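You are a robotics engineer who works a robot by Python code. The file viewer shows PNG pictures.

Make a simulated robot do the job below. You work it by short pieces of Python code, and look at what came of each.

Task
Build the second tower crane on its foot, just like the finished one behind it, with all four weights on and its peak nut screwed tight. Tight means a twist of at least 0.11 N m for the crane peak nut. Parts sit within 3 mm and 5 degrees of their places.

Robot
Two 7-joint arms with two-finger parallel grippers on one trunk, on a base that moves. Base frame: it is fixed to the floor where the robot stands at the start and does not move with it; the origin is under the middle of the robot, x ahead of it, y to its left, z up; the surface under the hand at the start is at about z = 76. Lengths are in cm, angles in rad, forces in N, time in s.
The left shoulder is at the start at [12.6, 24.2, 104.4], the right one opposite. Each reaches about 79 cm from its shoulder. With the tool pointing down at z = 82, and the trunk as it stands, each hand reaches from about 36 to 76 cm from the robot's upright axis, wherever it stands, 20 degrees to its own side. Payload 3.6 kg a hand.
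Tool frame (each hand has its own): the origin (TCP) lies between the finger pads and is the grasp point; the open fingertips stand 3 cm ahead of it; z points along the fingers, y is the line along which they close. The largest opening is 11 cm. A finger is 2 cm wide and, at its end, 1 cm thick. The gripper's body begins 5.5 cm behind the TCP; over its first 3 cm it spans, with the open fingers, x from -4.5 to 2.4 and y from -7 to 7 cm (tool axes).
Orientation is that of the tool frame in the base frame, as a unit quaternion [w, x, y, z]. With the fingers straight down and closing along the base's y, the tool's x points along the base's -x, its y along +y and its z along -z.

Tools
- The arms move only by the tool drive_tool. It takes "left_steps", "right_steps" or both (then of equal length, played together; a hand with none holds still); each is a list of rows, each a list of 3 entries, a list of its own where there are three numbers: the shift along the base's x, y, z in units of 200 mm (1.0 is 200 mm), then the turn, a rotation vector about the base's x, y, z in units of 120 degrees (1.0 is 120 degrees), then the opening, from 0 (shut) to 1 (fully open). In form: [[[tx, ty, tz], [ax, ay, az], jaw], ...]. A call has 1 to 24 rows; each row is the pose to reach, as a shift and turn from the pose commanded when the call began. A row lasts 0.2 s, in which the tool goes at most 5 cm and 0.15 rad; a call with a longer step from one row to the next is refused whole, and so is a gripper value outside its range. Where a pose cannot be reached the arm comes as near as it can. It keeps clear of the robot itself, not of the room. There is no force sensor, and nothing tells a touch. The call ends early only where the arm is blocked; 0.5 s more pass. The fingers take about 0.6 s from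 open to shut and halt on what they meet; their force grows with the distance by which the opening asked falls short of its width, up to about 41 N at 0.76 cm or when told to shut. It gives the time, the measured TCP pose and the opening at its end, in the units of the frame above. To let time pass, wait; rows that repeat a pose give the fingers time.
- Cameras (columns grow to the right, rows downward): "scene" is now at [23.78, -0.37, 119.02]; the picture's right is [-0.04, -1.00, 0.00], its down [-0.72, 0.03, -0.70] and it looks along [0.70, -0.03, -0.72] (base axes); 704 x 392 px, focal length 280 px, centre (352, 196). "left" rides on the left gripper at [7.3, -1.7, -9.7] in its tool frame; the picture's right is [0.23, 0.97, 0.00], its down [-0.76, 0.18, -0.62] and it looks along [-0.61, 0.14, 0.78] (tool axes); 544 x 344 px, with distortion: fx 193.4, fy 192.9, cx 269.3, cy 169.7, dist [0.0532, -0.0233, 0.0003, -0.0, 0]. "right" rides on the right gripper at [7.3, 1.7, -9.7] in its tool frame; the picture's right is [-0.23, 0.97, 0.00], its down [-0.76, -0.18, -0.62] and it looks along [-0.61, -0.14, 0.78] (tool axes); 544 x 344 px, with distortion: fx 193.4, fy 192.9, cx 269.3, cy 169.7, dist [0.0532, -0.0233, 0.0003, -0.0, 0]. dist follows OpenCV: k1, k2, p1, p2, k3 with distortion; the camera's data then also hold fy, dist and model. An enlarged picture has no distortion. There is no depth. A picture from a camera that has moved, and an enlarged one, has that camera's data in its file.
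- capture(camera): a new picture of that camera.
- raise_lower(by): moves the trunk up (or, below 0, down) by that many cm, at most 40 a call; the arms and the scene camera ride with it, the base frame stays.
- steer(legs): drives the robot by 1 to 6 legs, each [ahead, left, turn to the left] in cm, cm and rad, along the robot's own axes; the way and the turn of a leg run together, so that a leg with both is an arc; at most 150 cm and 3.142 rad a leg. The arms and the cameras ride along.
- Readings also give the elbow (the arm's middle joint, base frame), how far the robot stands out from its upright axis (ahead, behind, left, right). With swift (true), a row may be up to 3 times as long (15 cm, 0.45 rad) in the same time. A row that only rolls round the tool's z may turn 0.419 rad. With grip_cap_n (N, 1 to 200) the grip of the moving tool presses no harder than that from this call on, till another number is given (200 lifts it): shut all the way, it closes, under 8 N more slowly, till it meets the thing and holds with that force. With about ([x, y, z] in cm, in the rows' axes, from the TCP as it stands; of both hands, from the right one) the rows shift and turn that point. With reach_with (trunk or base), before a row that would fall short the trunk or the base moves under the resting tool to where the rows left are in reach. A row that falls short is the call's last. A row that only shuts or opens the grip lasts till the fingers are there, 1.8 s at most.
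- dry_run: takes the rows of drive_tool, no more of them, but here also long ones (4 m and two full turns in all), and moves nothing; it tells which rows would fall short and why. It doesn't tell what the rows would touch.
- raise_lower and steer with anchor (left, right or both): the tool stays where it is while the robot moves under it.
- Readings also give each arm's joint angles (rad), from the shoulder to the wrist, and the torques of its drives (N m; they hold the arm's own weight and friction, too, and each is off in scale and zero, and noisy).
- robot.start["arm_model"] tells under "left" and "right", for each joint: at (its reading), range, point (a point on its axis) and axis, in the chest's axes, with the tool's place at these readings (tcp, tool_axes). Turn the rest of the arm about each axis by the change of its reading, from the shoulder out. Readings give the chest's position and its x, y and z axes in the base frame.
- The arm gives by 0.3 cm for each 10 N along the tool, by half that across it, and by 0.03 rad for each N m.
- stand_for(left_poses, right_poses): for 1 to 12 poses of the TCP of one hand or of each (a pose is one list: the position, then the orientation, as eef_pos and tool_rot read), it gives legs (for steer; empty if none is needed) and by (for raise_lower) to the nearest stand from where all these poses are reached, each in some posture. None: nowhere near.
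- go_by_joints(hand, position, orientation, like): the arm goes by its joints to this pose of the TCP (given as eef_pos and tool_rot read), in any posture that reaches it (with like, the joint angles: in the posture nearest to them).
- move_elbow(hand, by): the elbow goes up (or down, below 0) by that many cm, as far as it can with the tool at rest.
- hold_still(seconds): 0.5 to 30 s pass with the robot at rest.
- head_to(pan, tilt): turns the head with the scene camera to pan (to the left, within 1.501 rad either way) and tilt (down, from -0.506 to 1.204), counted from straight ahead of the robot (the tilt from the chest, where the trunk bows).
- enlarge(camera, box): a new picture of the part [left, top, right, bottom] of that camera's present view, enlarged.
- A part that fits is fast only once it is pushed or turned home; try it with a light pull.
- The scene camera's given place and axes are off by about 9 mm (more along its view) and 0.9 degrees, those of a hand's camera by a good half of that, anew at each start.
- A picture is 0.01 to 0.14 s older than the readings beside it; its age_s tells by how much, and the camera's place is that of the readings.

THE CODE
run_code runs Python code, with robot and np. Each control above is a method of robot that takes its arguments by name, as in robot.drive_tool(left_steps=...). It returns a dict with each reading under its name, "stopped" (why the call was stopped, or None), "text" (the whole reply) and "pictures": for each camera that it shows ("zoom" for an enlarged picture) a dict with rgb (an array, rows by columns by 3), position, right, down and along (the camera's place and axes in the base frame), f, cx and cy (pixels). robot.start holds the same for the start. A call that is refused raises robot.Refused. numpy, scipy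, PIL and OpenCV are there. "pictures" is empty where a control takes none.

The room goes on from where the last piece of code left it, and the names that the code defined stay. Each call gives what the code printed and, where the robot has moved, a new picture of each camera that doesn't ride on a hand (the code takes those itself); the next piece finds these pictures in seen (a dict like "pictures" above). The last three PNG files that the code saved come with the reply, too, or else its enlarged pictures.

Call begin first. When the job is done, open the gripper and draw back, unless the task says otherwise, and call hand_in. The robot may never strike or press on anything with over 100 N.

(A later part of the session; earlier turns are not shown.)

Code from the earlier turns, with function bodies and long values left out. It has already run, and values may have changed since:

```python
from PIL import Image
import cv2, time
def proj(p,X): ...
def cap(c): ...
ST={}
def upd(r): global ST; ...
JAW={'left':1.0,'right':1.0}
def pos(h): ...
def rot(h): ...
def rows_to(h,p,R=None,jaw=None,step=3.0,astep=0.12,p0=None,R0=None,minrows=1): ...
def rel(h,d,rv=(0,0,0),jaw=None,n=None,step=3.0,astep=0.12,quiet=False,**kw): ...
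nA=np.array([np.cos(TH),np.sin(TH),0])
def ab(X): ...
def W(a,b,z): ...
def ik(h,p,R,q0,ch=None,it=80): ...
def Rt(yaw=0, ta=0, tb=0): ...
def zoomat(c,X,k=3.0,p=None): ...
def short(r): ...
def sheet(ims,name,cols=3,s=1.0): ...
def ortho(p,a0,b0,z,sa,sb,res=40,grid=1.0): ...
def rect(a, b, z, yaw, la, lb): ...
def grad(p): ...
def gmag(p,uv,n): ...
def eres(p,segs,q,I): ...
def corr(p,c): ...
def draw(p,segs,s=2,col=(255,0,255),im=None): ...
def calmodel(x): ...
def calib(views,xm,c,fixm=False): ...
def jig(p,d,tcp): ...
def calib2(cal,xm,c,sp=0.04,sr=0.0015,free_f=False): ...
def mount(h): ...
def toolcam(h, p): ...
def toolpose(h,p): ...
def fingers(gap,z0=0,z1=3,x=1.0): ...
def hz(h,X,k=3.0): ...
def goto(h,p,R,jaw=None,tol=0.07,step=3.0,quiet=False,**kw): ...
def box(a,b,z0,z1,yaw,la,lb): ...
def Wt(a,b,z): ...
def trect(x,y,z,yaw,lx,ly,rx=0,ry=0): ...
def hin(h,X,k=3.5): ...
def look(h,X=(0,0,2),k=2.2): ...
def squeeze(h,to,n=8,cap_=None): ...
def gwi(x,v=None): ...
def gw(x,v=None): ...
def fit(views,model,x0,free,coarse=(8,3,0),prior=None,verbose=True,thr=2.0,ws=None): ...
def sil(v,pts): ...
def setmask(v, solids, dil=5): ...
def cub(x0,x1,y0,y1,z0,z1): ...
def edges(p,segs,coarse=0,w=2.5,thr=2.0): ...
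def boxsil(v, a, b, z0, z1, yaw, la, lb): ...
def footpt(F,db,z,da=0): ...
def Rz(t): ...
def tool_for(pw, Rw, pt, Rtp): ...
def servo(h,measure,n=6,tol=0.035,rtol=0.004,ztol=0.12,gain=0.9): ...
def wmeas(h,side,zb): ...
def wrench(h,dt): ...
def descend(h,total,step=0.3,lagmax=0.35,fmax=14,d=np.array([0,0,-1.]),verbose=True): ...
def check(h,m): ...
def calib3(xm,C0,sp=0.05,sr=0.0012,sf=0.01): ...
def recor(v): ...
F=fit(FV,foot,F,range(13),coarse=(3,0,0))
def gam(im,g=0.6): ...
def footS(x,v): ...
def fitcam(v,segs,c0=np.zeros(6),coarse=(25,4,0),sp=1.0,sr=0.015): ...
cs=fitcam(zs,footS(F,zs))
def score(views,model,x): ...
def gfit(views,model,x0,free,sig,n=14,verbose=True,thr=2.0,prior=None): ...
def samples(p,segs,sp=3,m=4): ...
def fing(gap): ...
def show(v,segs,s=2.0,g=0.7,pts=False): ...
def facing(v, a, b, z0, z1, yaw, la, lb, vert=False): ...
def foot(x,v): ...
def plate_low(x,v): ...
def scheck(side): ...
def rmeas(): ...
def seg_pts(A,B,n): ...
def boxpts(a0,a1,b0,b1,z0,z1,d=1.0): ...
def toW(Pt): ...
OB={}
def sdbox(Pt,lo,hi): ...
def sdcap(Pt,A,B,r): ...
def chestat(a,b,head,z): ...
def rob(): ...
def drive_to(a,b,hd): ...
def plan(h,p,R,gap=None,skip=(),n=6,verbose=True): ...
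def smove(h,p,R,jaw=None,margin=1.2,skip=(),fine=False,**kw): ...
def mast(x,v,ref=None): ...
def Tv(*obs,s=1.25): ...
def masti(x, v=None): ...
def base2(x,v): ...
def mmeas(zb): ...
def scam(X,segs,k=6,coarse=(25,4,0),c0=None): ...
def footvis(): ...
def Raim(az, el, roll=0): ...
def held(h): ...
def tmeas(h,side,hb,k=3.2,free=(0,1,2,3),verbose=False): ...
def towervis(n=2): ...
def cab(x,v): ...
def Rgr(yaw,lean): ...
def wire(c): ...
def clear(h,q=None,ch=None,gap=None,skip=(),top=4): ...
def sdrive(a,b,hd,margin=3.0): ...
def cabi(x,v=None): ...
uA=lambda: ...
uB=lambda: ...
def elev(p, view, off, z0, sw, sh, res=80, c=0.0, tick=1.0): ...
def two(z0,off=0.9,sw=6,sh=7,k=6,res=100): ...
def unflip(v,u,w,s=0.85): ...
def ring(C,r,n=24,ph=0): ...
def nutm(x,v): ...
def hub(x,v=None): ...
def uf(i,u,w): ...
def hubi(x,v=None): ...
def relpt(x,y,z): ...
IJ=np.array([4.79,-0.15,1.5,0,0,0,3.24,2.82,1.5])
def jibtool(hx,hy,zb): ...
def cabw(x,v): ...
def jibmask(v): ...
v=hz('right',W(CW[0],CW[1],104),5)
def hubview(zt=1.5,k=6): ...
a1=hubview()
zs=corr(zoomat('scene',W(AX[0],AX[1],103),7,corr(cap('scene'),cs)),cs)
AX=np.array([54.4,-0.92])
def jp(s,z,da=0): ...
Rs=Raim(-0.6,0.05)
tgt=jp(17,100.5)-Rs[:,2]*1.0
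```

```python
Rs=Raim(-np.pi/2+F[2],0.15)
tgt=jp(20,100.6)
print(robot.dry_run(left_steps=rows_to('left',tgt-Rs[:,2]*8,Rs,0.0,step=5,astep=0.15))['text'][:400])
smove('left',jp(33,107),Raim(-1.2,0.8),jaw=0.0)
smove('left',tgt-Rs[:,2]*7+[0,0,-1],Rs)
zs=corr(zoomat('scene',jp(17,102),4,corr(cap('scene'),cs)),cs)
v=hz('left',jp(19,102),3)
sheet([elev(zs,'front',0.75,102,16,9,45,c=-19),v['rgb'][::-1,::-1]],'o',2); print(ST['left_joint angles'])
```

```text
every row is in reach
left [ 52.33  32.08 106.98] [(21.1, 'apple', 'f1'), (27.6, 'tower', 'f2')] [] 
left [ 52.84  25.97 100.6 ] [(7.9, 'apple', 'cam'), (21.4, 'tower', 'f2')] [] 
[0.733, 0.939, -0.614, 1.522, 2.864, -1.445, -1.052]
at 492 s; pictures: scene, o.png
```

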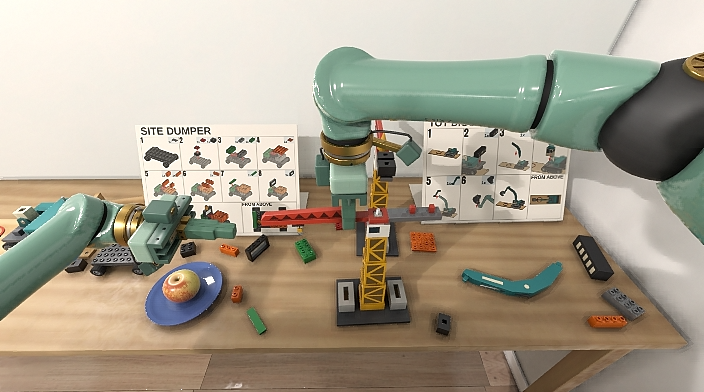

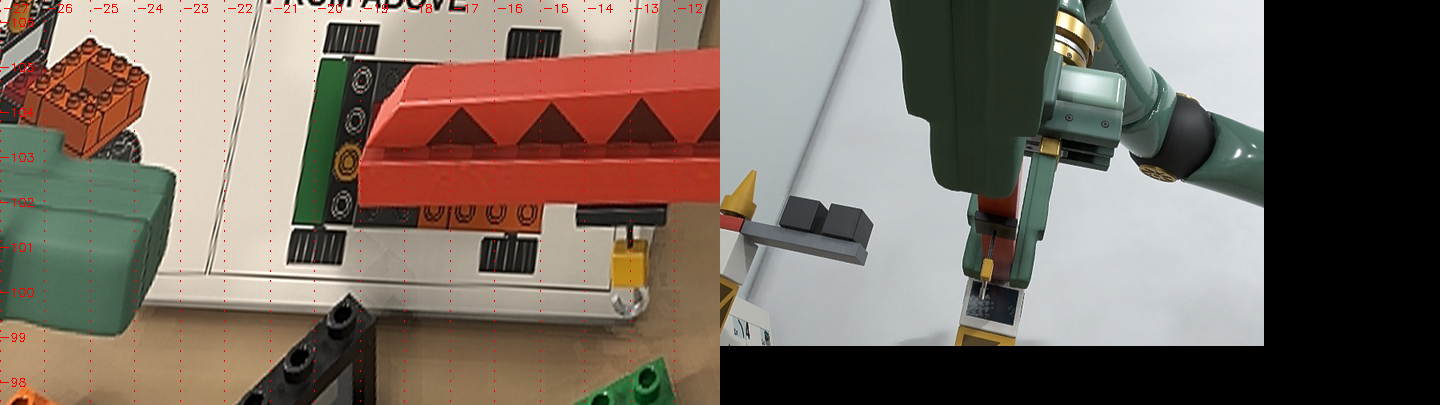

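```python
rel('left',-uB()*7.0+[0,0,-0.1],step=1.2)
def jview(): 
    zs=corr(zoomat('scene',jp(5,102),2.6,corr(cap('scene'),cs)),cs); return elev(zs,'front',0.75,102.5,35,8,38,c=-5,tick=5)
a1=jview()
squeeze('right',1.8,8); a2=jview()
squeeze('right',3.0,4); upd(robot.hold_still(seconds=1.5)); a3=jview()
sheet([a1,a2,a3],'o',1)
```

```text
left pos [ 56.61  -0.15 100.6 ] z [-0.283 -0.948 -0.145] y [ 0.958 -0.287  0.006] gap 0.01 t 493.7 stop None
right pos [ 52.24 -14.47 104.35] z [ 0.002 -0.006 -1.   ] y [-0.959  0.283 -0.004] gap 1.77 t 496.5 stop None
right pos [ 52.26 -14.54 104.39] z [ 0.002 -0.009 -1.   ] y [-0.959  0.283 -0.004] gap 3.0 t 497.5 stop None
at 499 s; pictures: scene, o.png
```

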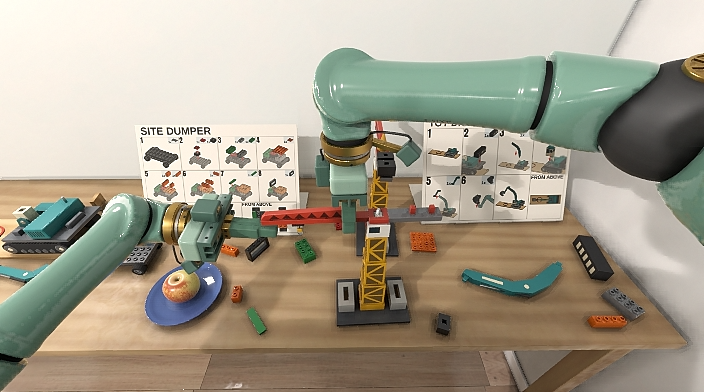

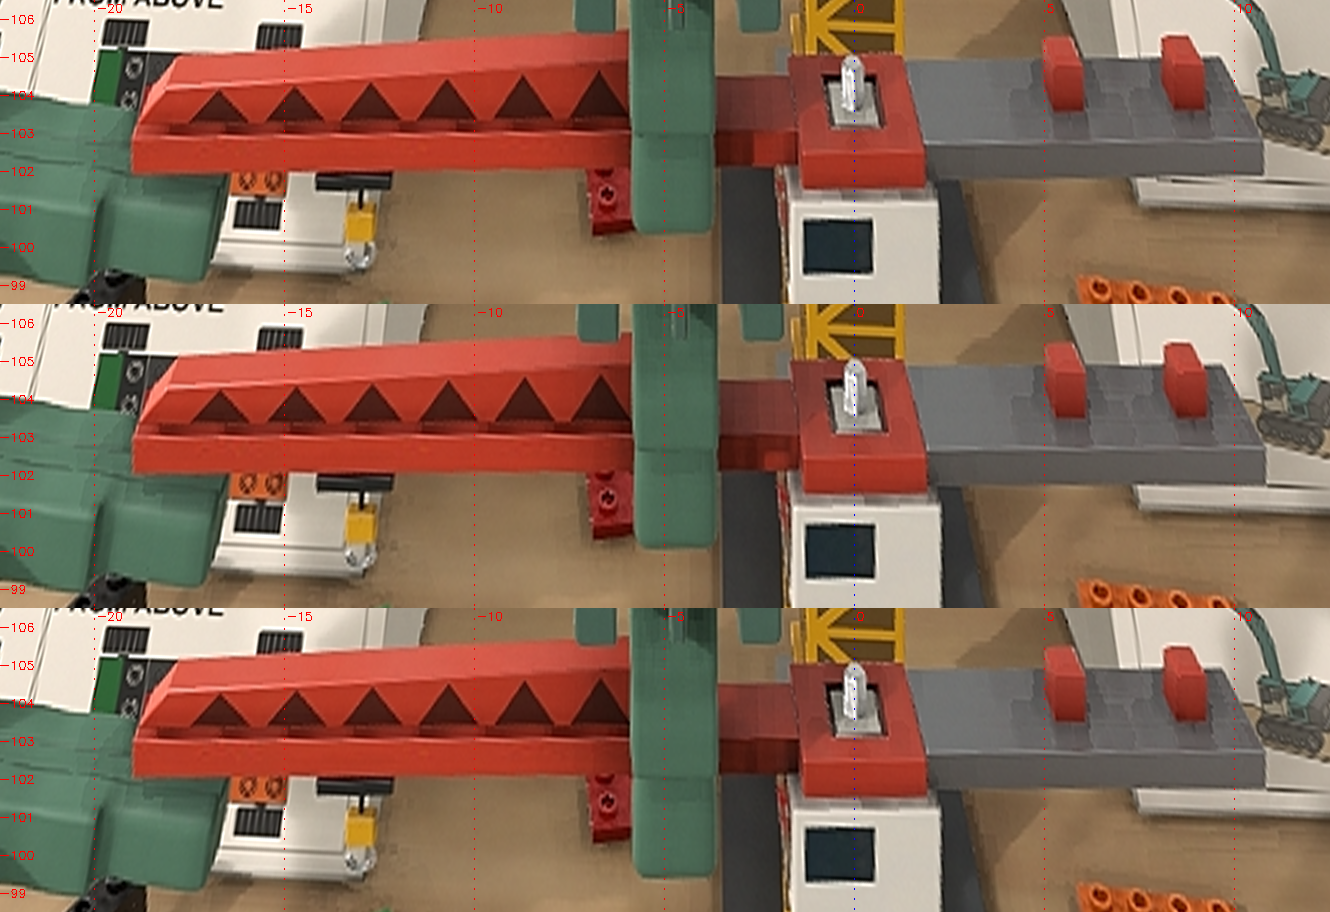

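```python
rel('left',uB()*8+[0,0,-0.3],step=1.5)
rel('right',[0,0,9],step=1.5)
def jibpts(): return np.array([jp(s,z,da) for s in np.arange(-10.8,19.2,1) for z in(102,103.5,105) for da in(-1.2,1.2)]+[jp(13,99.3),jp(13,100.5)])
OB['jib']=jibpts()
a1=jview(); Image.fromarray(a1).save('o.png')
smove('left',jp(33,108),Raim(-1.2,0.8))
smove('left',W(46,30,116),Rt(-0.4),jaw=0.4)
smove('right',W(46,-8,117),Rt(1.0)); smove('right',W(44,-14,117),Rt(0.3),jaw=0.45)
sdrive(3,70,0); sdrive(20,70,-0.55); upd(robot.head_to(pan=0.45,tilt=0.8))
```

```text
left pos [ 58.73   7.59 100.21] z [-0.282 -0.948 -0.146] y [ 0.958 -0.286  0.005] gap 0.01 t 500.8 stop None
right pos [ 52.12 -14.45 113.41] z [ 0.001 -0.004 -1.   ] y [-0.959  0.283 -0.002] gap 3.0 t 502.5 stop None
left [ 52.46  32.01 108.  ] [(11.6, 'jib', 'f2'), (22.2, 'apple', 'f1')] [] 
left [ 46.05  29.95 116.1 ] [(13.8, 'jib', 'f2'), (27.8, 'tower', 'f2')] [] 
right [ 46.    -8.08 117.02] [(10.1, 'jib', 'f2'), (12.6, 'tower', 'f2')] [] 
right [ 43.94 -13.98 116.98] [(12.9, 'jib', 'f2'), (15.8, 'tower', 'f1')] [] 
drive clearance (11.0, 'jib', 'f2', 'right')
robot [ 3.1   70.05  -0.002] None [] []
drive clearance (17.4, 'jib', 'f2', 'right')
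robot [19.89  70.17  -0.553] None [] []
at 522 s; pictures: scene, o.png
```

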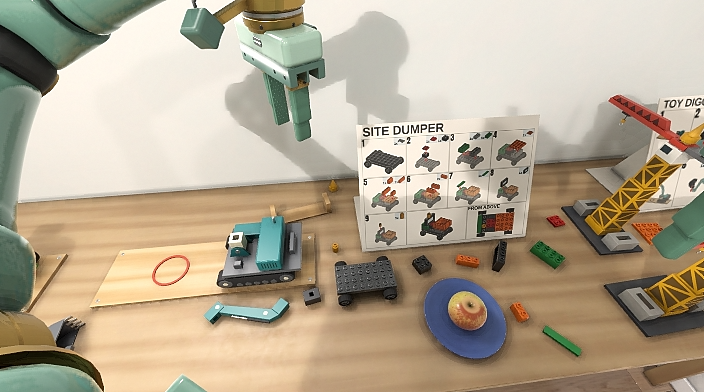

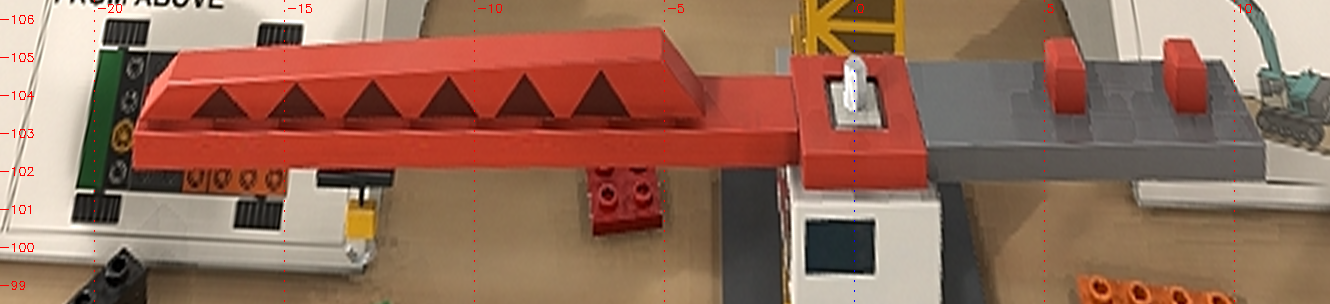

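```python
_clear=clear
def clear(h,q=None,ch=None,gap=None,skip=(),top=4):
    o=_clear(h,q,ch,gap,skip,top=20); return sorted([(round(c+1.4,1),n,k) if n=='backwall' else (c,n,k) for c,n,k in o])[:top]
OB.pop('backwall_')
OB['rest']=toW(np.vstack([boxpts(86,91.5,67,69.5,76,80),boxpts(83,88.5,80.5,82.7,76,80)]))
Rn=Rgr(-0.25,-0.35); NP=np.array([96.4,65.6])
def nuttcp(NP,Rn): return W(NP[0],NP[1],76.55)-Rn[:,2]*3.0-Rn[:,0]*0.25
tcp=nuttcp(NP,Rn)
q,e=ik('left',tcp,Rn,ST['left_joint angles']); print(np.round(q,2),e,clear('left',q,None,4.2))
smove('left',W(82,74,106),Rgr(-0.25,-0.2),jaw=0.38)
smove('left',tcp-Rn[:,2]*12+W(0,3,0),Rn); N2=[hz('left',W(*NP,77.5),5)]
smove('left',tcp-Rn[:,2]*5.5,Rn,fine=True,step=1.5); N2.append(hz('left',W(*NP,77.5),4.5))
sheet([ortho(v,*NP,77.2,6,6,90,grid=0.5) for v in N2]+[ortho(v,*NP,76.0,6,6,90,grid=0.5) for v in N2],'o',2)
```

```text
[ 1.17  0.42 -1.04  0.59  1.22 -1.18  0.79] 2.6159524123811305e-05 [(1.0, 'backwall', ''), (2.6, 'card1', 'wrist'), (3.3, 'rest', 'f1'), (4.0, 'digger', 'cam')]
left [ 81.86  74.   105.99] [(11.4, 'card1', 'f2'), (13.7, 'backwall', '')] [] 
left [91.95 69.76 90.76] [(4.6, 'card1', 'body'), (4.7, 'backwall', '')] [] 
left [93.92 66.44 84.54] [(2.3, 'card1', 'wrist'), (2.6, 'backwall', '')] []
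at 530 s; pictures: scene, o.png
```

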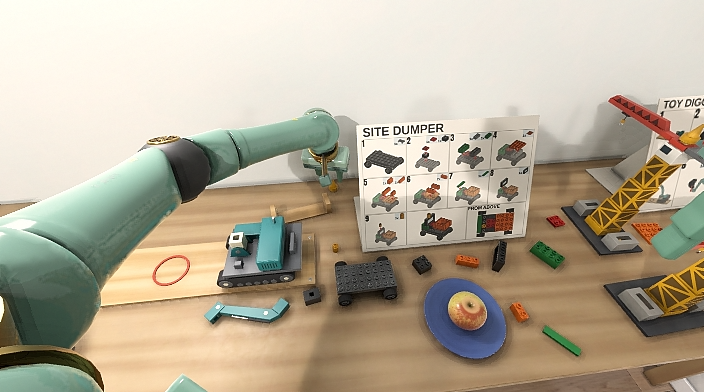

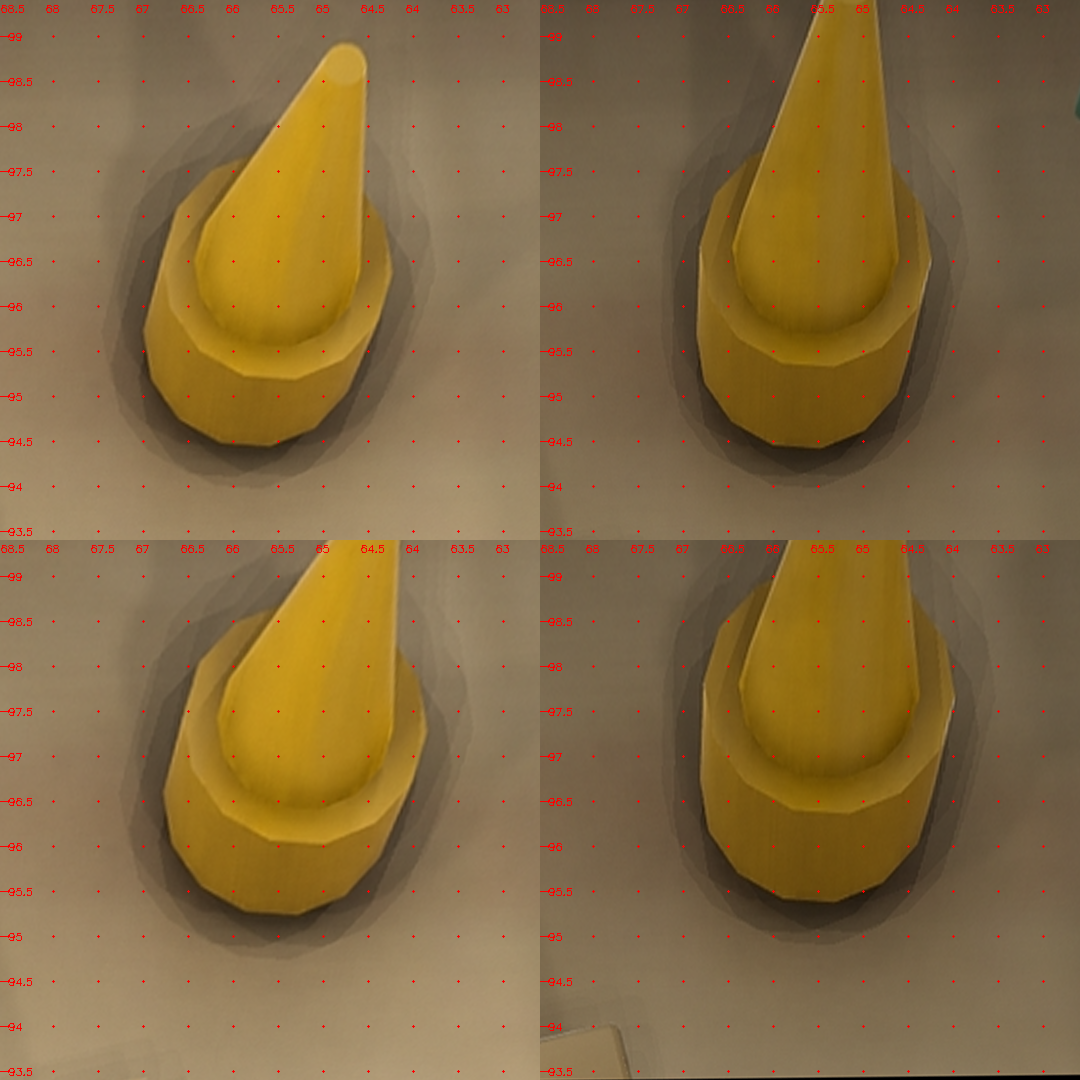

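```python
NP=np.array([96.53,65.53]); Rn=Rgr(-0.22,-0.4); tcp=nuttcp(NP,Rn)+[0,0,0.1]
smove('left',tcp-Rn[:,2]*2,Rn,fine=True,step=1.2)
smove('left',tcp,Rn,fine=True,step=0.7,margin=1.0)
v0=hin('left',[0,0,2],4)
squeeze('left',2.9,4); squeeze('left',2.15,6,25); GP=(pos('left'),rot('left'))
v1=hin('left',[0,0,2],4)
sheet([v0['rgb'][::-1,::-1],v1['rgb'][::-1,::-1]],'o',2,1.25)
```

```text
left [94.86 65.91 81.37] [(2.0, 'card1', 'wrist'), (2.2, 'backwall', '')] [] 
left [95.55 65.81 79.54] [(1.6, 'backwall', ''), (2.4, 'card1', 'wrist')] [] 
left pos [112.25  29.71  79.51] z [ 0.326 -0.205 -0.923] y [0.534 0.845 0.001] gap 2.94 t 534.1 stop None
left pos [112.15  29.69  79.62] z [ 0.325 -0.204 -0.923] y [0.535 0.845 0.001] gap 2.4 t 535.7 stop None
at 536 s; pictures: scene, o.png
```

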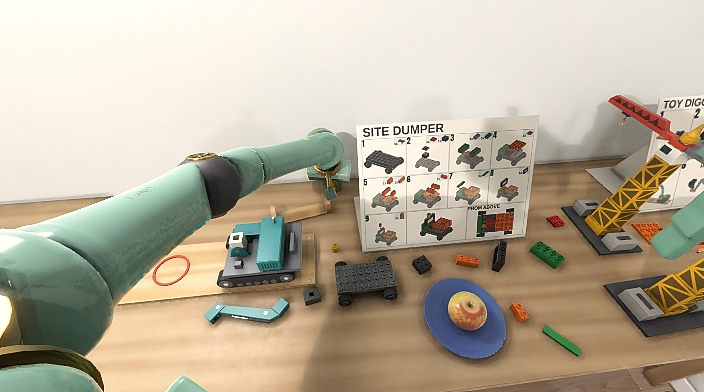

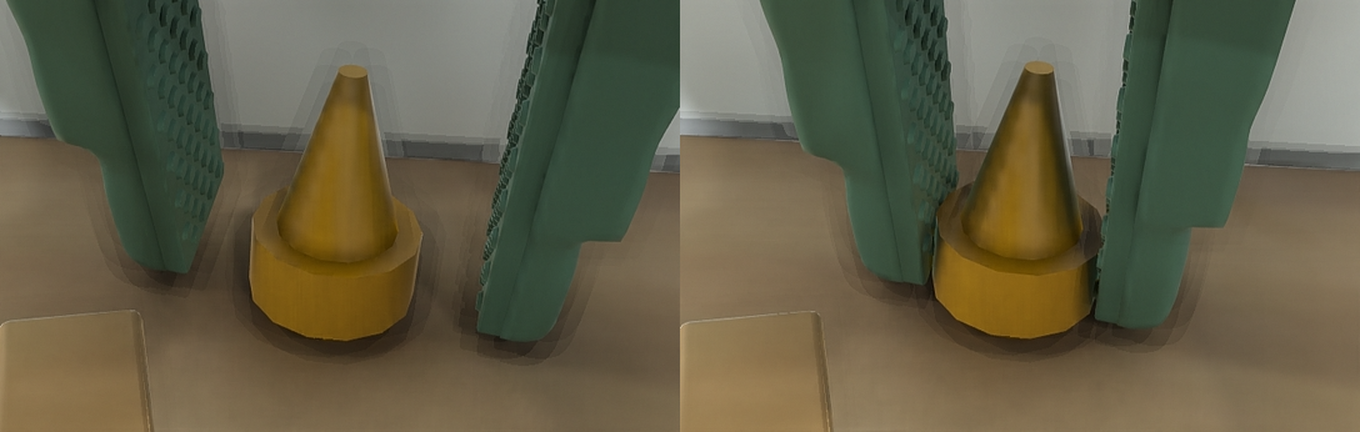

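```python
smove('left',tcp+W(-0.3,0.1,2),Rn,step=0.7)
v1=hin('left',[0,0,2],4); assert ST['left_finger_gap']>2.25
smove('left',tcp-Rn[:,2]*10+W(0,2,2),Rn,step=1.5)
smove('left',W(80,76,102),Rn)
sdrive(2,60,-0.553); sdrive(2,60,0); upd(robot.head_to(pan=0.0,tilt=0.8))
v2=hin('left',[0,0,2],4)
NP2=np.array([52.5,66.0]); t2=GP[0]+W(*(NP2-NP),0)
smove('left',t2+[0,0,10],GP[1]); smove('left',t2+[0,0,1.0],GP[1],fine=True,step=1.5)
descend('left',1.4,0.2,lagmax=0.2,fmax=4)
v3=hin('left',[0,0,2],4)
sheet([w['rgb'][::-1,::-1] for w in(v1,v2,v3)],'o',3,0.8)
```

```text
left [95.51 65.68 81.35] [(1.6, 'backwall', ''), (2.1, 'card1', 'wrist')] [] 
left [91.77 68.63 90.8 ] [(3.3, 'card1', 'body'), (5.4, 'backwall', '')] [] 
left [ 79.93  75.85 102.05] [(11.5, 'digger', 'f1'), (13.6, 'card1', 'f2')] [] 
drive clearance (11.3, 'digger', 'f1', 'left')
robot [ 2.16  59.85  -0.556] None [] []
drive clearance (15.6, 'digger', 'f1', 'left')
robot [ 1.99  60.34  -0.003] None [] []
left [51.33 66.5  89.48] [(15.1, 'digger', 'f1'), (20.2, 'apple', 'f2')] [] 
left [51.48 66.35 80.71] [(13.6, 'digger', 'body'), (17.0, 'apple', 'body')] [] 
cmd 0.20 lag -0.03 pos [51.47 66.4  80.48] side [-0.02  0.05] F [0. 0. 0.] gap 2.4
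cmd 0.40 lag -0.04 pos [51.44 66.43 80.27] side [-0.04  0.08] F [ 1. -3. -2.] gap 2.4
cmd 0.60 lag -0.12 pos [51.48 66.55 79.99] side [-0.01  0.2 ] F [ 2. -3. -1.] gap 2.4
cmd 0.80 lag -0.03 pos [51.61 66.43 79.88] side [0.12 0.08] F [ 0. -1. -0.] gap 2.4
cmd 1.00 lag -0.03 pos [51.49 66.49 79.68] side [0.   0.14] F [ 2. -2. -2.] gap 2.4
cmd 1.20 lag -0.05 pos [51.7  66.48 79.46] side [0.22 0.13] F [ 1. -3. -1.] gap 2.4
cmd 1.40 lag 0.10 pos [51.68 66.46 79.41] side [0.19 0.11] F [-0. -2. -4.] gap 2.4
at 556 s; pictures: scene, o.png
```

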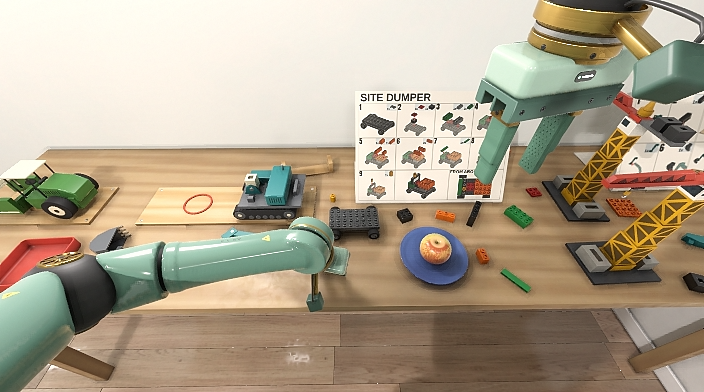

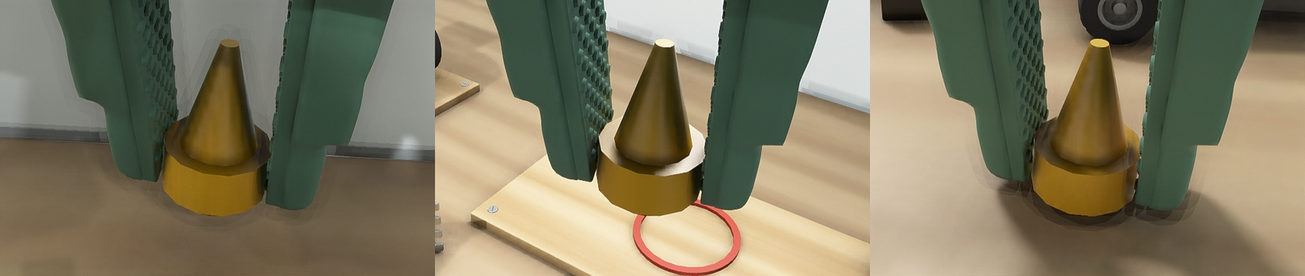

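```python
rel('left',[0,0,0.08],n=2)
squeeze('left',4.2,5)
rel('left',[0,0,5],step=1.5)
smove('left',W(52.5,66.1,85),Rt(-0.2),fine=True)
N3=[hz('left',W(52.6,66.1,77.5),5)]
smove('left',W(52.5,66.1,85),Rt(-0.2-np.pi/2),fine=True)
N3.append(hz('left',W(52.6,66.1,77.5),5))
sheet([ortho(v,52.6,66.1,77.15,5,5,110,grid=0.5) for v in N3],'o',2)
```

```text
left pos [71.1  45.07 79.41] z [ 0.323 -0.204 -0.924] y [ 0.533  0.846 -0.   ] gap 2.4 t 556.8 stop None
left pos [70.93 44.96 79.4 ] z [ 0.323 -0.204 -0.924] y [ 0.533  0.846 -0.   ] gap 4.19 t 558.0 stop None
left pos [70.98 45.13 84.37] z [ 0.323 -0.204 -0.924] y [ 0.533  0.846 -0.   ] gap 4.19 t 559.3 stop None
left [52.42 66.04 84.97] [(11.9, 'digger', 'body'), (17.4, 'apple', 'body')] [] 
left [52.5  66.04 84.99] [(12.4, 'digger', 'body'), (18.2, 'card1', 'f1')] []
at 567 s; pictures: scene, o.png
```

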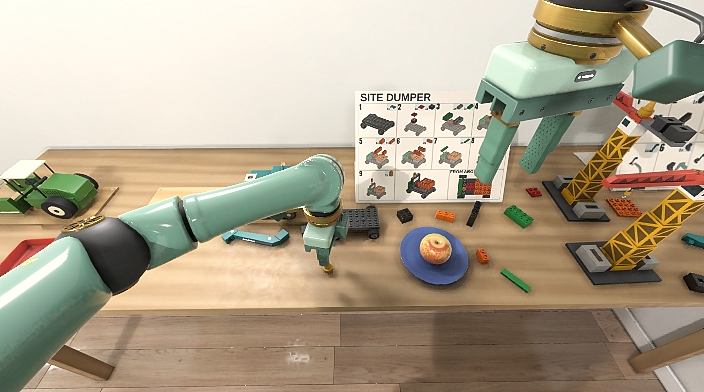

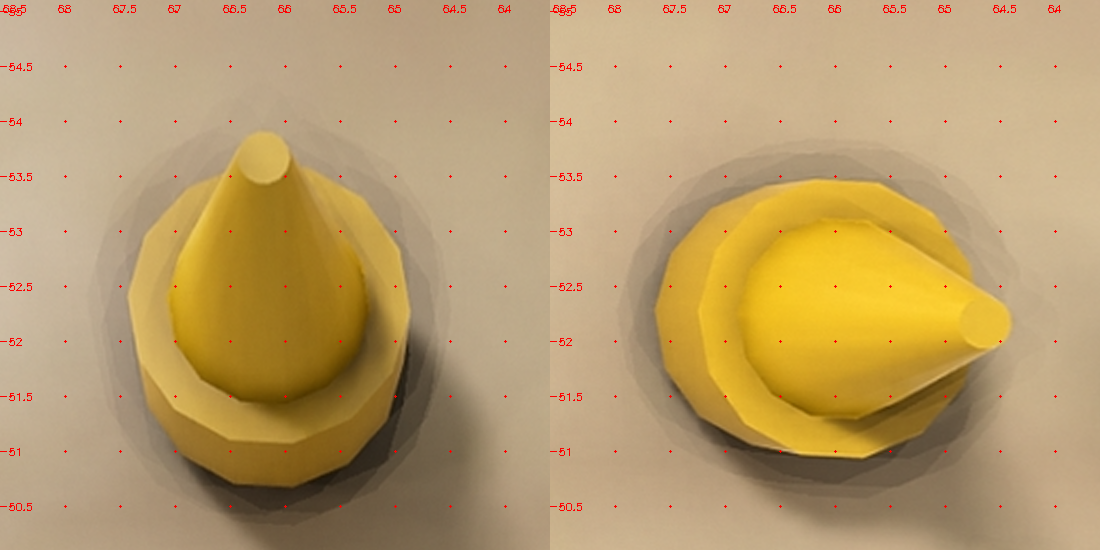

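```python
Rv=Rt(-np.pi/2-0.04)
smove('left',W(52.22,66.15,81.5),Rv,fine=True,step=1.5)
smove('left',W(52.22,66.15,79.25),Rv,fine=True,step=0.8)
squeeze('left',2.9,4); squeeze('left',2.05,6); GP=(pos('left'),rot('left'))
smove('left',W(52.2,66.1,84),Rv,step=1)
smove('left',W(50,62,108),Rv)
smove('right',W(46,46,104),Raim(1.2,0.6),jaw=1.0)
smove('right',W(49,49,103),Raim(1.5,0.25))
v=hz('right',pos('left')+[0,0,-3],7); print(ab(v['position']))
vi=hin('left',[0,0,2],5)
sheet([v['rgb'][::-1,::-1],vi['rgb'][::-1,::-1]],'o',2,1.25)
```

```text
left [52.4  66.04 81.46] [(11.1, 'digger', 'body'), (17.6, 'card1', 'f1')] [] 
left [52.2  66.12 79.25] [(10.9, 'digger', 'body'), (17.1, 'card1', 'body')] [] 
left pos [71.51 44.59 79.4 ] z [ 0.004  0.001 -1.   ] y [ 0.927 -0.375  0.004] gap 2.91 t 572.9 stop None
left pos [71.5  44.55 79.24] z [ 0.001 -0.002 -1.   ] y [ 0.926 -0.377  0.002] gap 2.42 t 574.8 stop None
left [52.13 66.26 84.14] [(12.1, 'digger', 'body'), (19.0, 'apple', 'body')] [] 
left [ 50.12  61.86 107.93] [(27.6, 'apple', 'f1'), (27.6, 'digger', 'f1')] [] 
right [ 46.13  45.93 104.02] [(15.0, 'jib', 'wrist'), (18.2, 'apple', 'f2')] [] 
right [ 48.91  49.04 102.86] [(8.5, 'jib', 'fore'), (12.1, 'apple', 'cam')] [] 
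[46.53 37.   98.12]
at 582 s; pictures: scene, o.png
```

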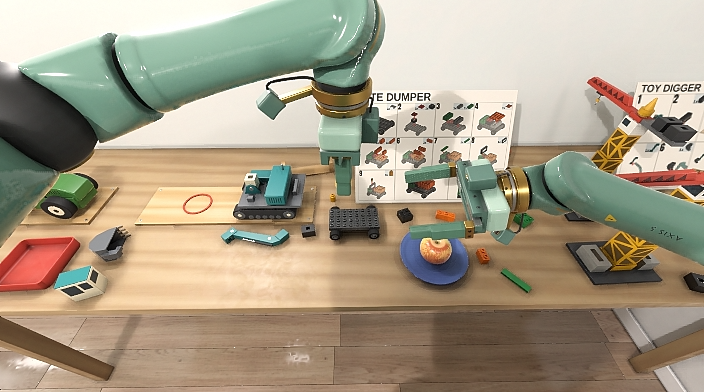

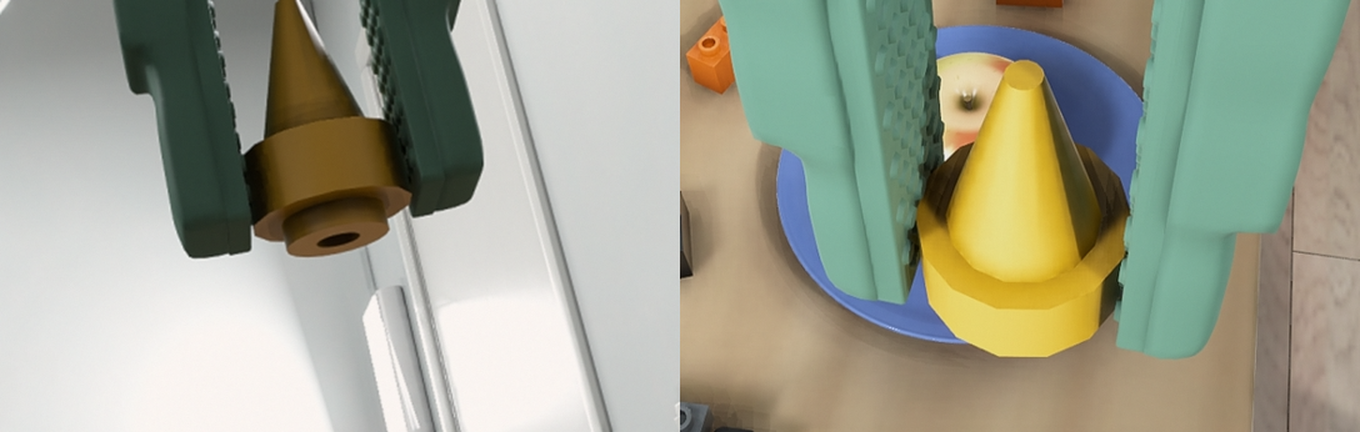

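```python
def spin(h,ang,dz=0.0,about=None,astep=0.3,jaw=None,dxy=(0,0,0)):
    # turn about the upright by ang (counter-clockwise from above)
    n=max(1,int(np.ceil(abs(ang)/astep))); j=JAW[h] if jaw is None else jaw; z=-rot(h)[:,2]
    rows=[[list((np.array([0,0,dz])+dxy)*(i+1)/n/20),list(z*ang*(i+1)/n/np.radians(120)),float(j)] for i in range(n)]
    kw={} if about is None else {'about':[float(a) for a in about]}
    r=upd(robot.drive_tool(**{h+'_steps':rows},**kw)); 
    if short(r) or r['stopped']: print('!!',short(r),r['stopped'])
    return r
def t7(h,n=6):
    o=[ST[h+'_joint torques']]
    for i in range(n-1): o.append(upd(robot.hold_still(seconds=0.5))[h+'_joint torques'])
    return np.array(o)
def plane(p,C,r,sw,sh,res=130):
    H,Wd=int(sh*res),int(sw*res); xs=-sw/2+(np.arange(Wd)+0.5)/res; zs_=sh/2-(np.arange(H)+0.5)/res
    X=C+xs[None,:,None]*r+zs_[:,None,None]*np.array([0,0,1.])
    uv=(proj(p,X.reshape(-1,3))-0.5).astype(np.float32).reshape(H,Wd,2); im=gam(cv2.remap(p['rgb'],uv[...,0],uv[...,1],cv2.INTER_CUBIC),0.7)
    im[::5,Wd//2]=(0,0,255); im[H//2,::5]=(0,0,255); return im
C0=pos('left')+[0,0,-3]; vref=v; ims=[]
for ang in [np.pi/2,0.0,-np.pi/2,-np.pi/2]:
    if ang: spin('left',ang)
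    T_=t7('left'); w=hz('right',C0,7)
    for k in('position','right','down','along'): w[k]=vref[k]
    if ang: ims.append(plane(w,C0,nA,3.4,3.0))
    print(ang,ab(pos('left')),np.round(rot('left')[:,2],3),ST['left_joint angles'][6],np.round(T_[:,6],2),T_[:,6].mean().round(3))
sheet(ims,'o',3)
```

```text
1.5707963267948966 [ 50.07  61.89 107.98] [ 0.002  0.002 -1.   ] 1.784 [ 0.02 -0.05  0.02  0.    0.04 -0.02] 0.002
0.0 [ 50.07  61.89 107.98] [ 0.002  0.002 -1.   ] 1.784 [-0.02  0.07  0.01 -0.03 -0.02 -0.02] -0.002
-1.5707963267948966 [ 50.15  61.84 107.9 ] [-0.003  0.012 -1.   ] 0.466 [ 0.03  0.07  0.03 -0.05 -0.04 -0.02] 0.003
-1.5707963267948966 [ 49.84  61.82 107.92] [-0.014  0.011 -1.   ] -0.944 [ 0.    0.03  0.02  0.03 -0.01 -0.02] 0.008
at 597 s; pictures: scene, o.png
```

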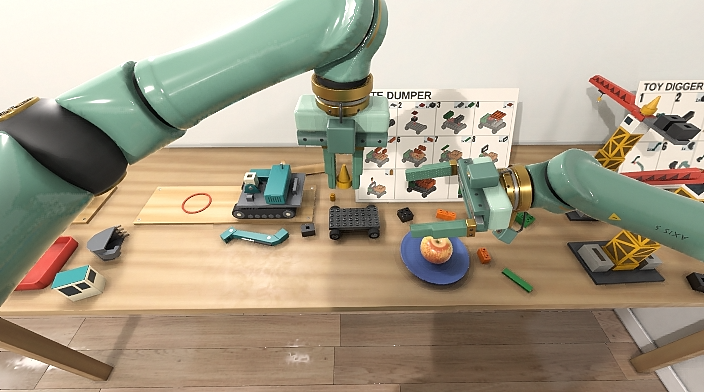

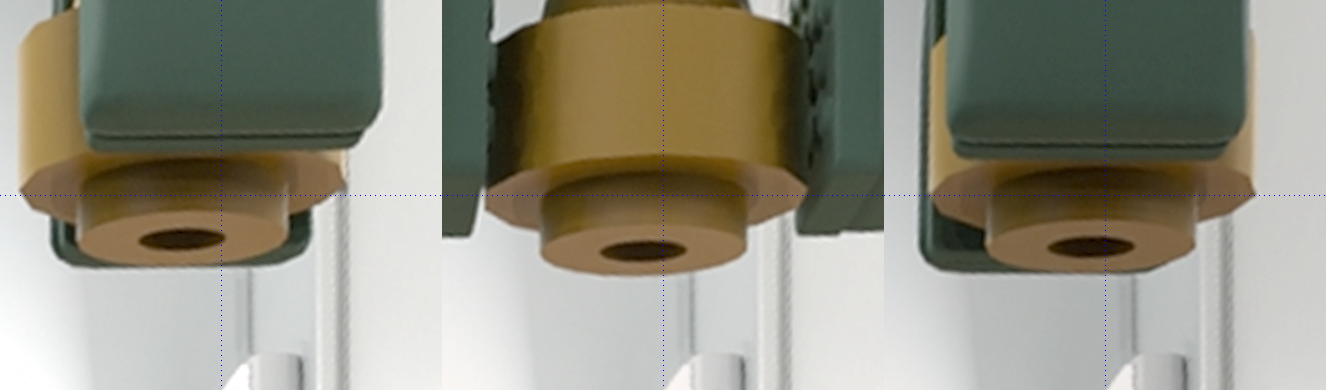

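```python
smove('right',W(45,44,112),Raim(1.1,0.9))
smove('right',W(44,44,118),Rt(0.3),jaw=0.5)
smove('left',W(46,70,116),Rt(-np.pi/2-1.0)); smove('left',W(46,78,117),Rt(-0.8))
sdrive(3,2,0); upd(robot.head_to(pan=0.0,tilt=0.7))
print(ab(pos('left')),ab(pos('right')),ST['left_joint angles'])
Image.fromarray(jview()).save('o.png')
```

```text
right [ 44.96  44.   111.89] [(20.7, 'jib', 'cam'), (25.5, 'apple', 'f2')] [] 
right [ 44.06  44.17 118.17] [(25.9, 'jib', 'f2'), (32.3, 'apple', 'f2')] [] 
left [ 46.09  69.95 116.05] [(34.9, 'digger', 'f1'), (38.4, 'apple', 'f1')] [] 
left [ 46.19  78.2  116.89] [(34.9, 'digger', 'f1'), (44.1, 'card1', 'f1')] [] 
drive clearance (9.9, 'jib', 'f1', 'left')
robot [3.19 1.79 0.  ] None [] []
[ 47.21  19.7  117.07] [ 45.27 -14.45 117.99] [2.356, 0.702, -1.864, 1.836, 2.697, -1.923, 0.89]
at 611 s; pictures: scene, o.png
```

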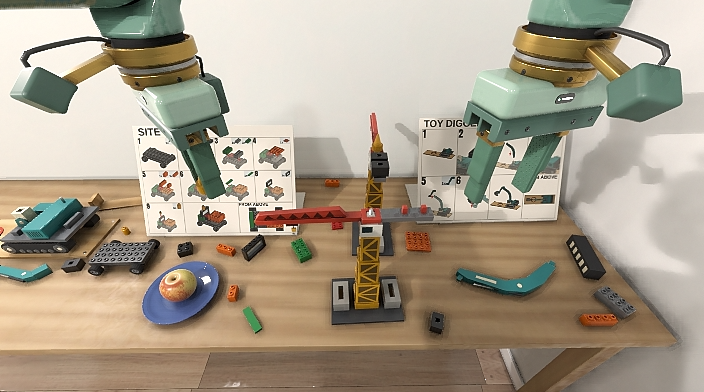

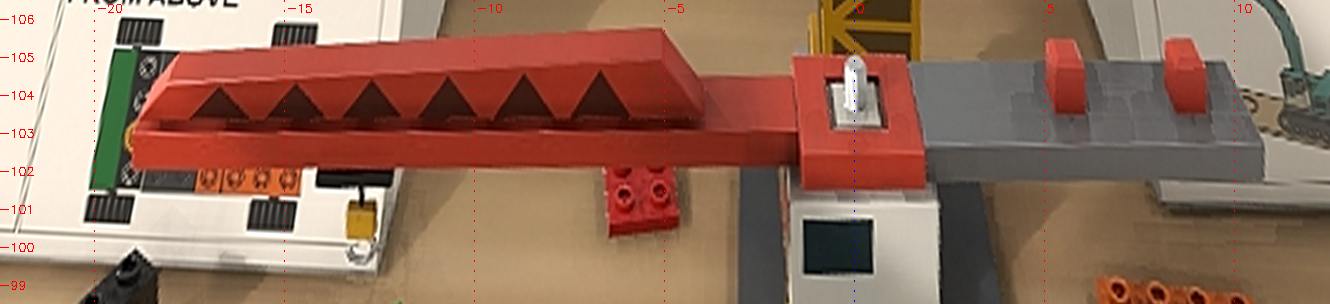

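```python
for z in (119.7,128):
    ch=chestat(3.2,1.8,0,z)
    q,e=ik('left',W(54.4,-1,107.5),Rt(0),ST['left_joint angles'],ch); print(z,np.round(q,2),round(e,4))
smove('right',W(48,-22,112),Raim(1.0,1.0),jaw=1.0)
smove('right',W(54.5,-19,108),Raim(np.pi/2+0.06,0.62))
smove('left',W(52,4,114),Rt(0.06))
smove('left',W(54.55,-0.95,109.0),Rt(0.06),fine=True,step=1.5,skip=('tower','jib'))
print(ST['left_joint angles'])
v,zs=two(105,off=0.0,sh=6,sw=6,k=7)
```

```text
119.7 [ 2.15 -0.01 -2.02  1.24  2.63 -1.59  1.55] 0.0
128 [ 1.9  -0.05 -2.04  1.14  2.45 -1.49  1.49] 0.0
right [ 47.96 -21.9  112.14] [(3.3, 'rightwall', ''), (11.8, 'jib', 'f1')] [] 
right [ 54.56 -19.17 107.92] [(5.8, 'jib', 'f2'), (7.3, 'rightwall', '')] [] 
left [ 52.2    3.83 113.92] [(6.0, 'jib', 'f1'), (6.4, 'tower', 'f2')] [] 
left [ 54.59  -1.05 109.02] [(8.0, 'model', 'f2'), (34.0, 'card1', 'f1')] [] 
[2.131, 0.005, -1.943, 1.216, 2.611, -1.684, 1.656]
at 621 s; pictures: scene, o.png
```

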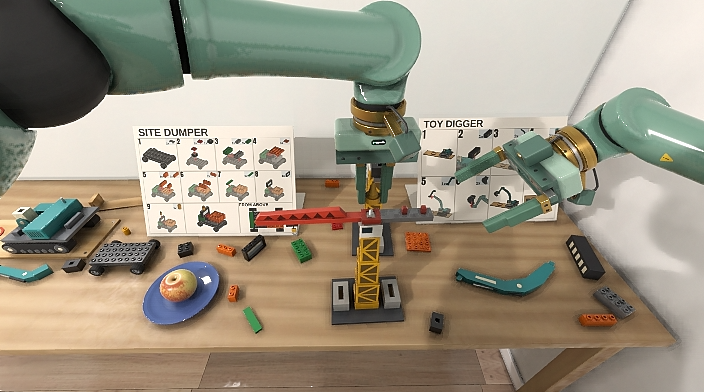

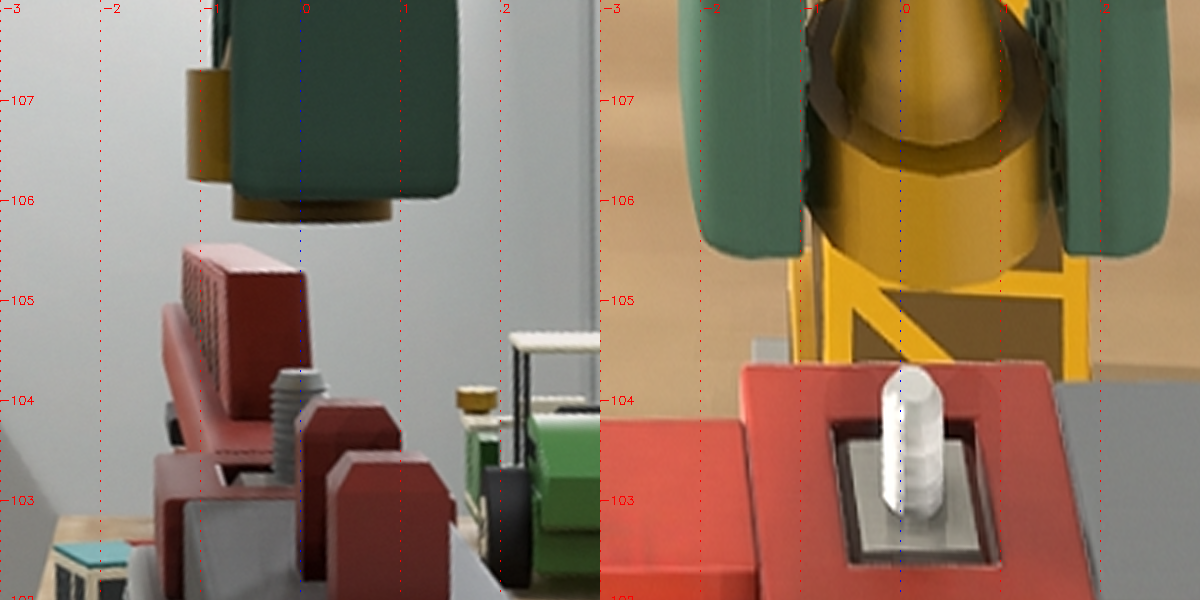

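```python
rel('left',-0.12*uA()+0.15*uB()+[0,0,-1.2],n=3)
v,zs=two(104.8,off=0.0,sh=4,sw=4.4,k=8,res=140)
```

```text
left pos [ 51.03 -19.17 107.93] z [ 0.     0.002 -1.   ] y [0.283 0.959 0.002] gap 2.42 t 621.5 stop None
at 622 s; pictures: scene, o.png
```

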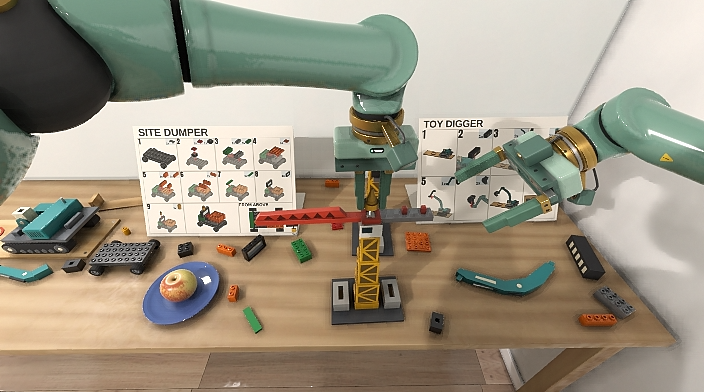

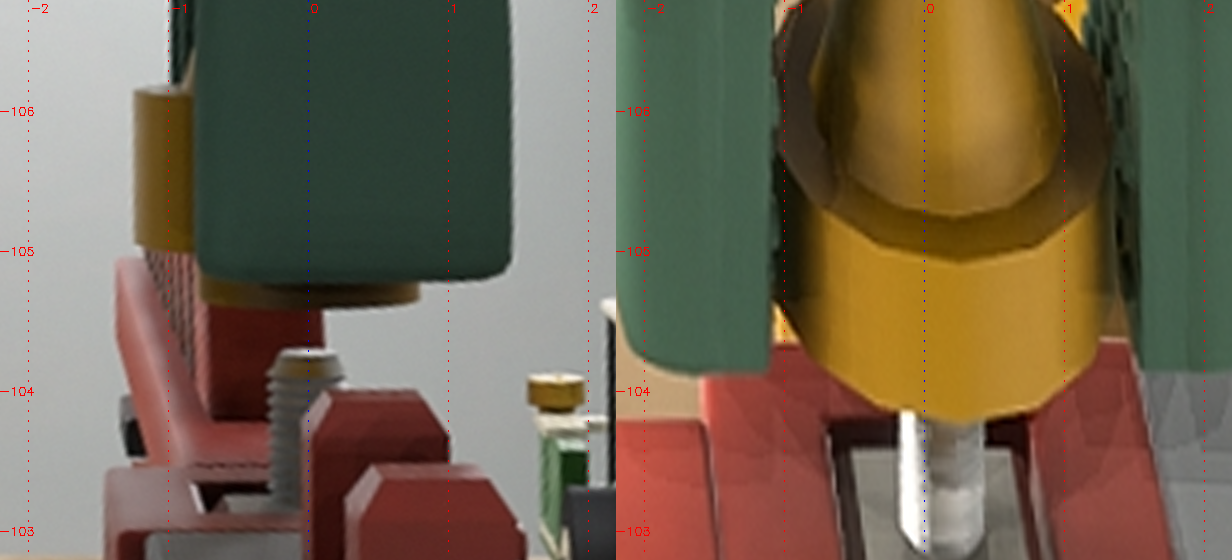

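```python
descend('left',0.75,0.15,lagmax=0.2,fmax=4)
v,zs=two(104.3,off=0.0,sh=4,sw=4.4,k=8,res=140)
```

```text
cmd 0.15 lag -0.00 pos [ 54.49  -0.89 107.78] side [-0.01 -0.11] F [0. 0. 0.] gap 2.42
cmd 0.30 lag -0.15 pos [ 54.58  -0.84 107.48] side [ 0.07 -0.06] F [0. 1. 0.] gap 2.42
cmd 0.45 lag -0.09 pos [ 54.43  -0.89 107.39] side [-0.08 -0.1 ] F [1. 1. 0.] gap 2.42
cmd 0.60 lag -0.17 pos [ 54.43  -1.01 107.16] side [-0.08 -0.23] F [0. 1. 0.] gap 2.42
cmd 0.75 lag -0.14 pos [ 54.43  -0.89 107.04] side [-0.08 -0.1 ] F [-0.  1. -1.] gap 2.42
at 625 s; pictures: scene, o.png
```

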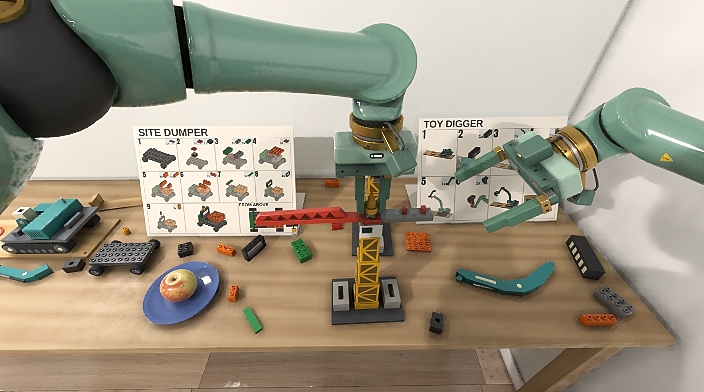

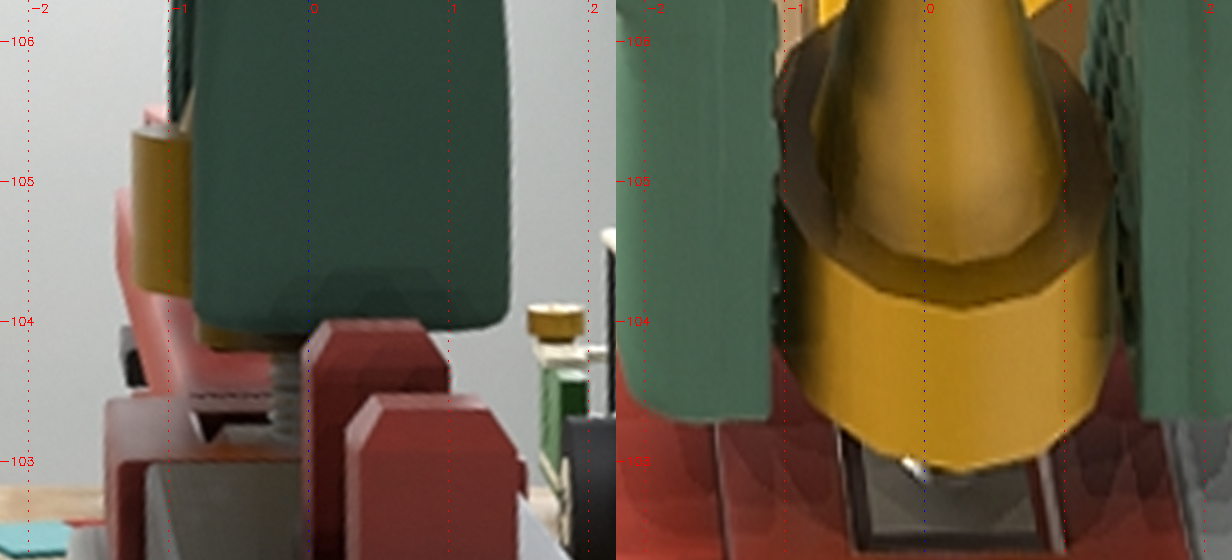

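```python
smove('right',W(48.5,-18,106.5),Raim(np.pi/2-0.3,0.62),margin=3)
def nview(z0=104.3,k=9):
    v=hz('right',W(AX[0],AX[1],z0),k); d=W(AX[0],AX[1],z0)-v['position']; r=np.cross(d,[0,0,1.]); r/=np.linalg.norm(r)
    im=plane(v,W(AX[0],AX[1],z0),r,5.0,4.0,110)
    for z in np.arange(np.ceil(z0-2),z0+2,0.5):
        y=int((z0+2-z)*110); cv2.line(im,(0,y),(10,y),(255,0,0),1); cv2.putText(im,'%g'%z,(12,y+4),0,0.4,(255,0,0),1)
    return im
a1=nview()
descend('left',0.75,0.15,lagmax=0.17,fmax=4)
sheet([a1,nview()],'o',2)
```

```text
plan (2.9, 'rightwall', '') ik 0.0001 [ 1.58  1.27 -1.49  2.08  2.31 -0.86 -0.5 ]
Traceback (most recent call last):
  File "code102", line 1, in <module>
    smove('right',W(48.5,-18,106.5),Raim(np.pi/2-0.3,0.62),margin=3)
    ~~~~~^^^^^^^^^^^^^^^^^^^^^^^^^^^^^^^^^^^^^^^^^^^^^^^^^^^^^^^^^^^
  File "code47", line 10, in smove
    if c<margin or e>2e-3: plan(h,p,R,skip=skip); raise RuntimeError('unsafe')
                                                  ^^^^^^^^^^^^^^^^^^^^^^^^^^^^
RuntimeError: unsafe
at 625 s; pictures: none, as the robot has not moved
```

```python
def nview(z0=104.3,k=9):
    v=hz('right',W(AX[0],AX[1],z0),k); d=W(AX[0],AX[1],z0)-v['position']; r=np.cross(d,[0,0,1.]); r/=np.linalg.norm(r)
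    im=plane(v,W(AX[0],AX[1],z0),r,5.0,4.0,110)
    for z in np.arange(np.ceil(z0-2),z0+2,0.5):
        y=int((z0+2-z)*110); cv2.line(im,(0,y),(10,y),(255,0,0),1); cv2.putText(im,'%g'%z,(12,y+4),0,0.4,(255,0,0),1)
    return im
smove('right',W(62.5,-20,106.5),Raim(np.pi/2+0.25,0.62),margin=3)
a1=nview()
descend('left',0.75,0.15,lagmax=0.17,fmax=4)
sheet([a1,nview()],'o',2)
```

```text
right [ 62.37 -19.89 106.59] [(6.7, 'jib', 'f1'), (9.6, 'model', 'f2')] [] 
cmd 0.15 lag -0.09 pos [ 54.45  -0.8  106.82] side [0.05 0.12] F [0. 0. 0.] gap 2.42
cmd 0.30 lag 0.00 pos [ 54.58  -0.75 106.76] side [0.18 0.17] F [-2.  2.  1.] gap 2.42
cmd 0.45 lag 0.13 pos [ 54.57  -0.77 106.74] side [0.17 0.15] F [-2.  2. -3.] gap 2.42
cmd 0.60 lag 0.27 pos [ 54.62  -0.78 106.73] side [0.23 0.13] F [-0. -1. -5.] gap 2.42
at 629 s; pictures: scene, o.png
```

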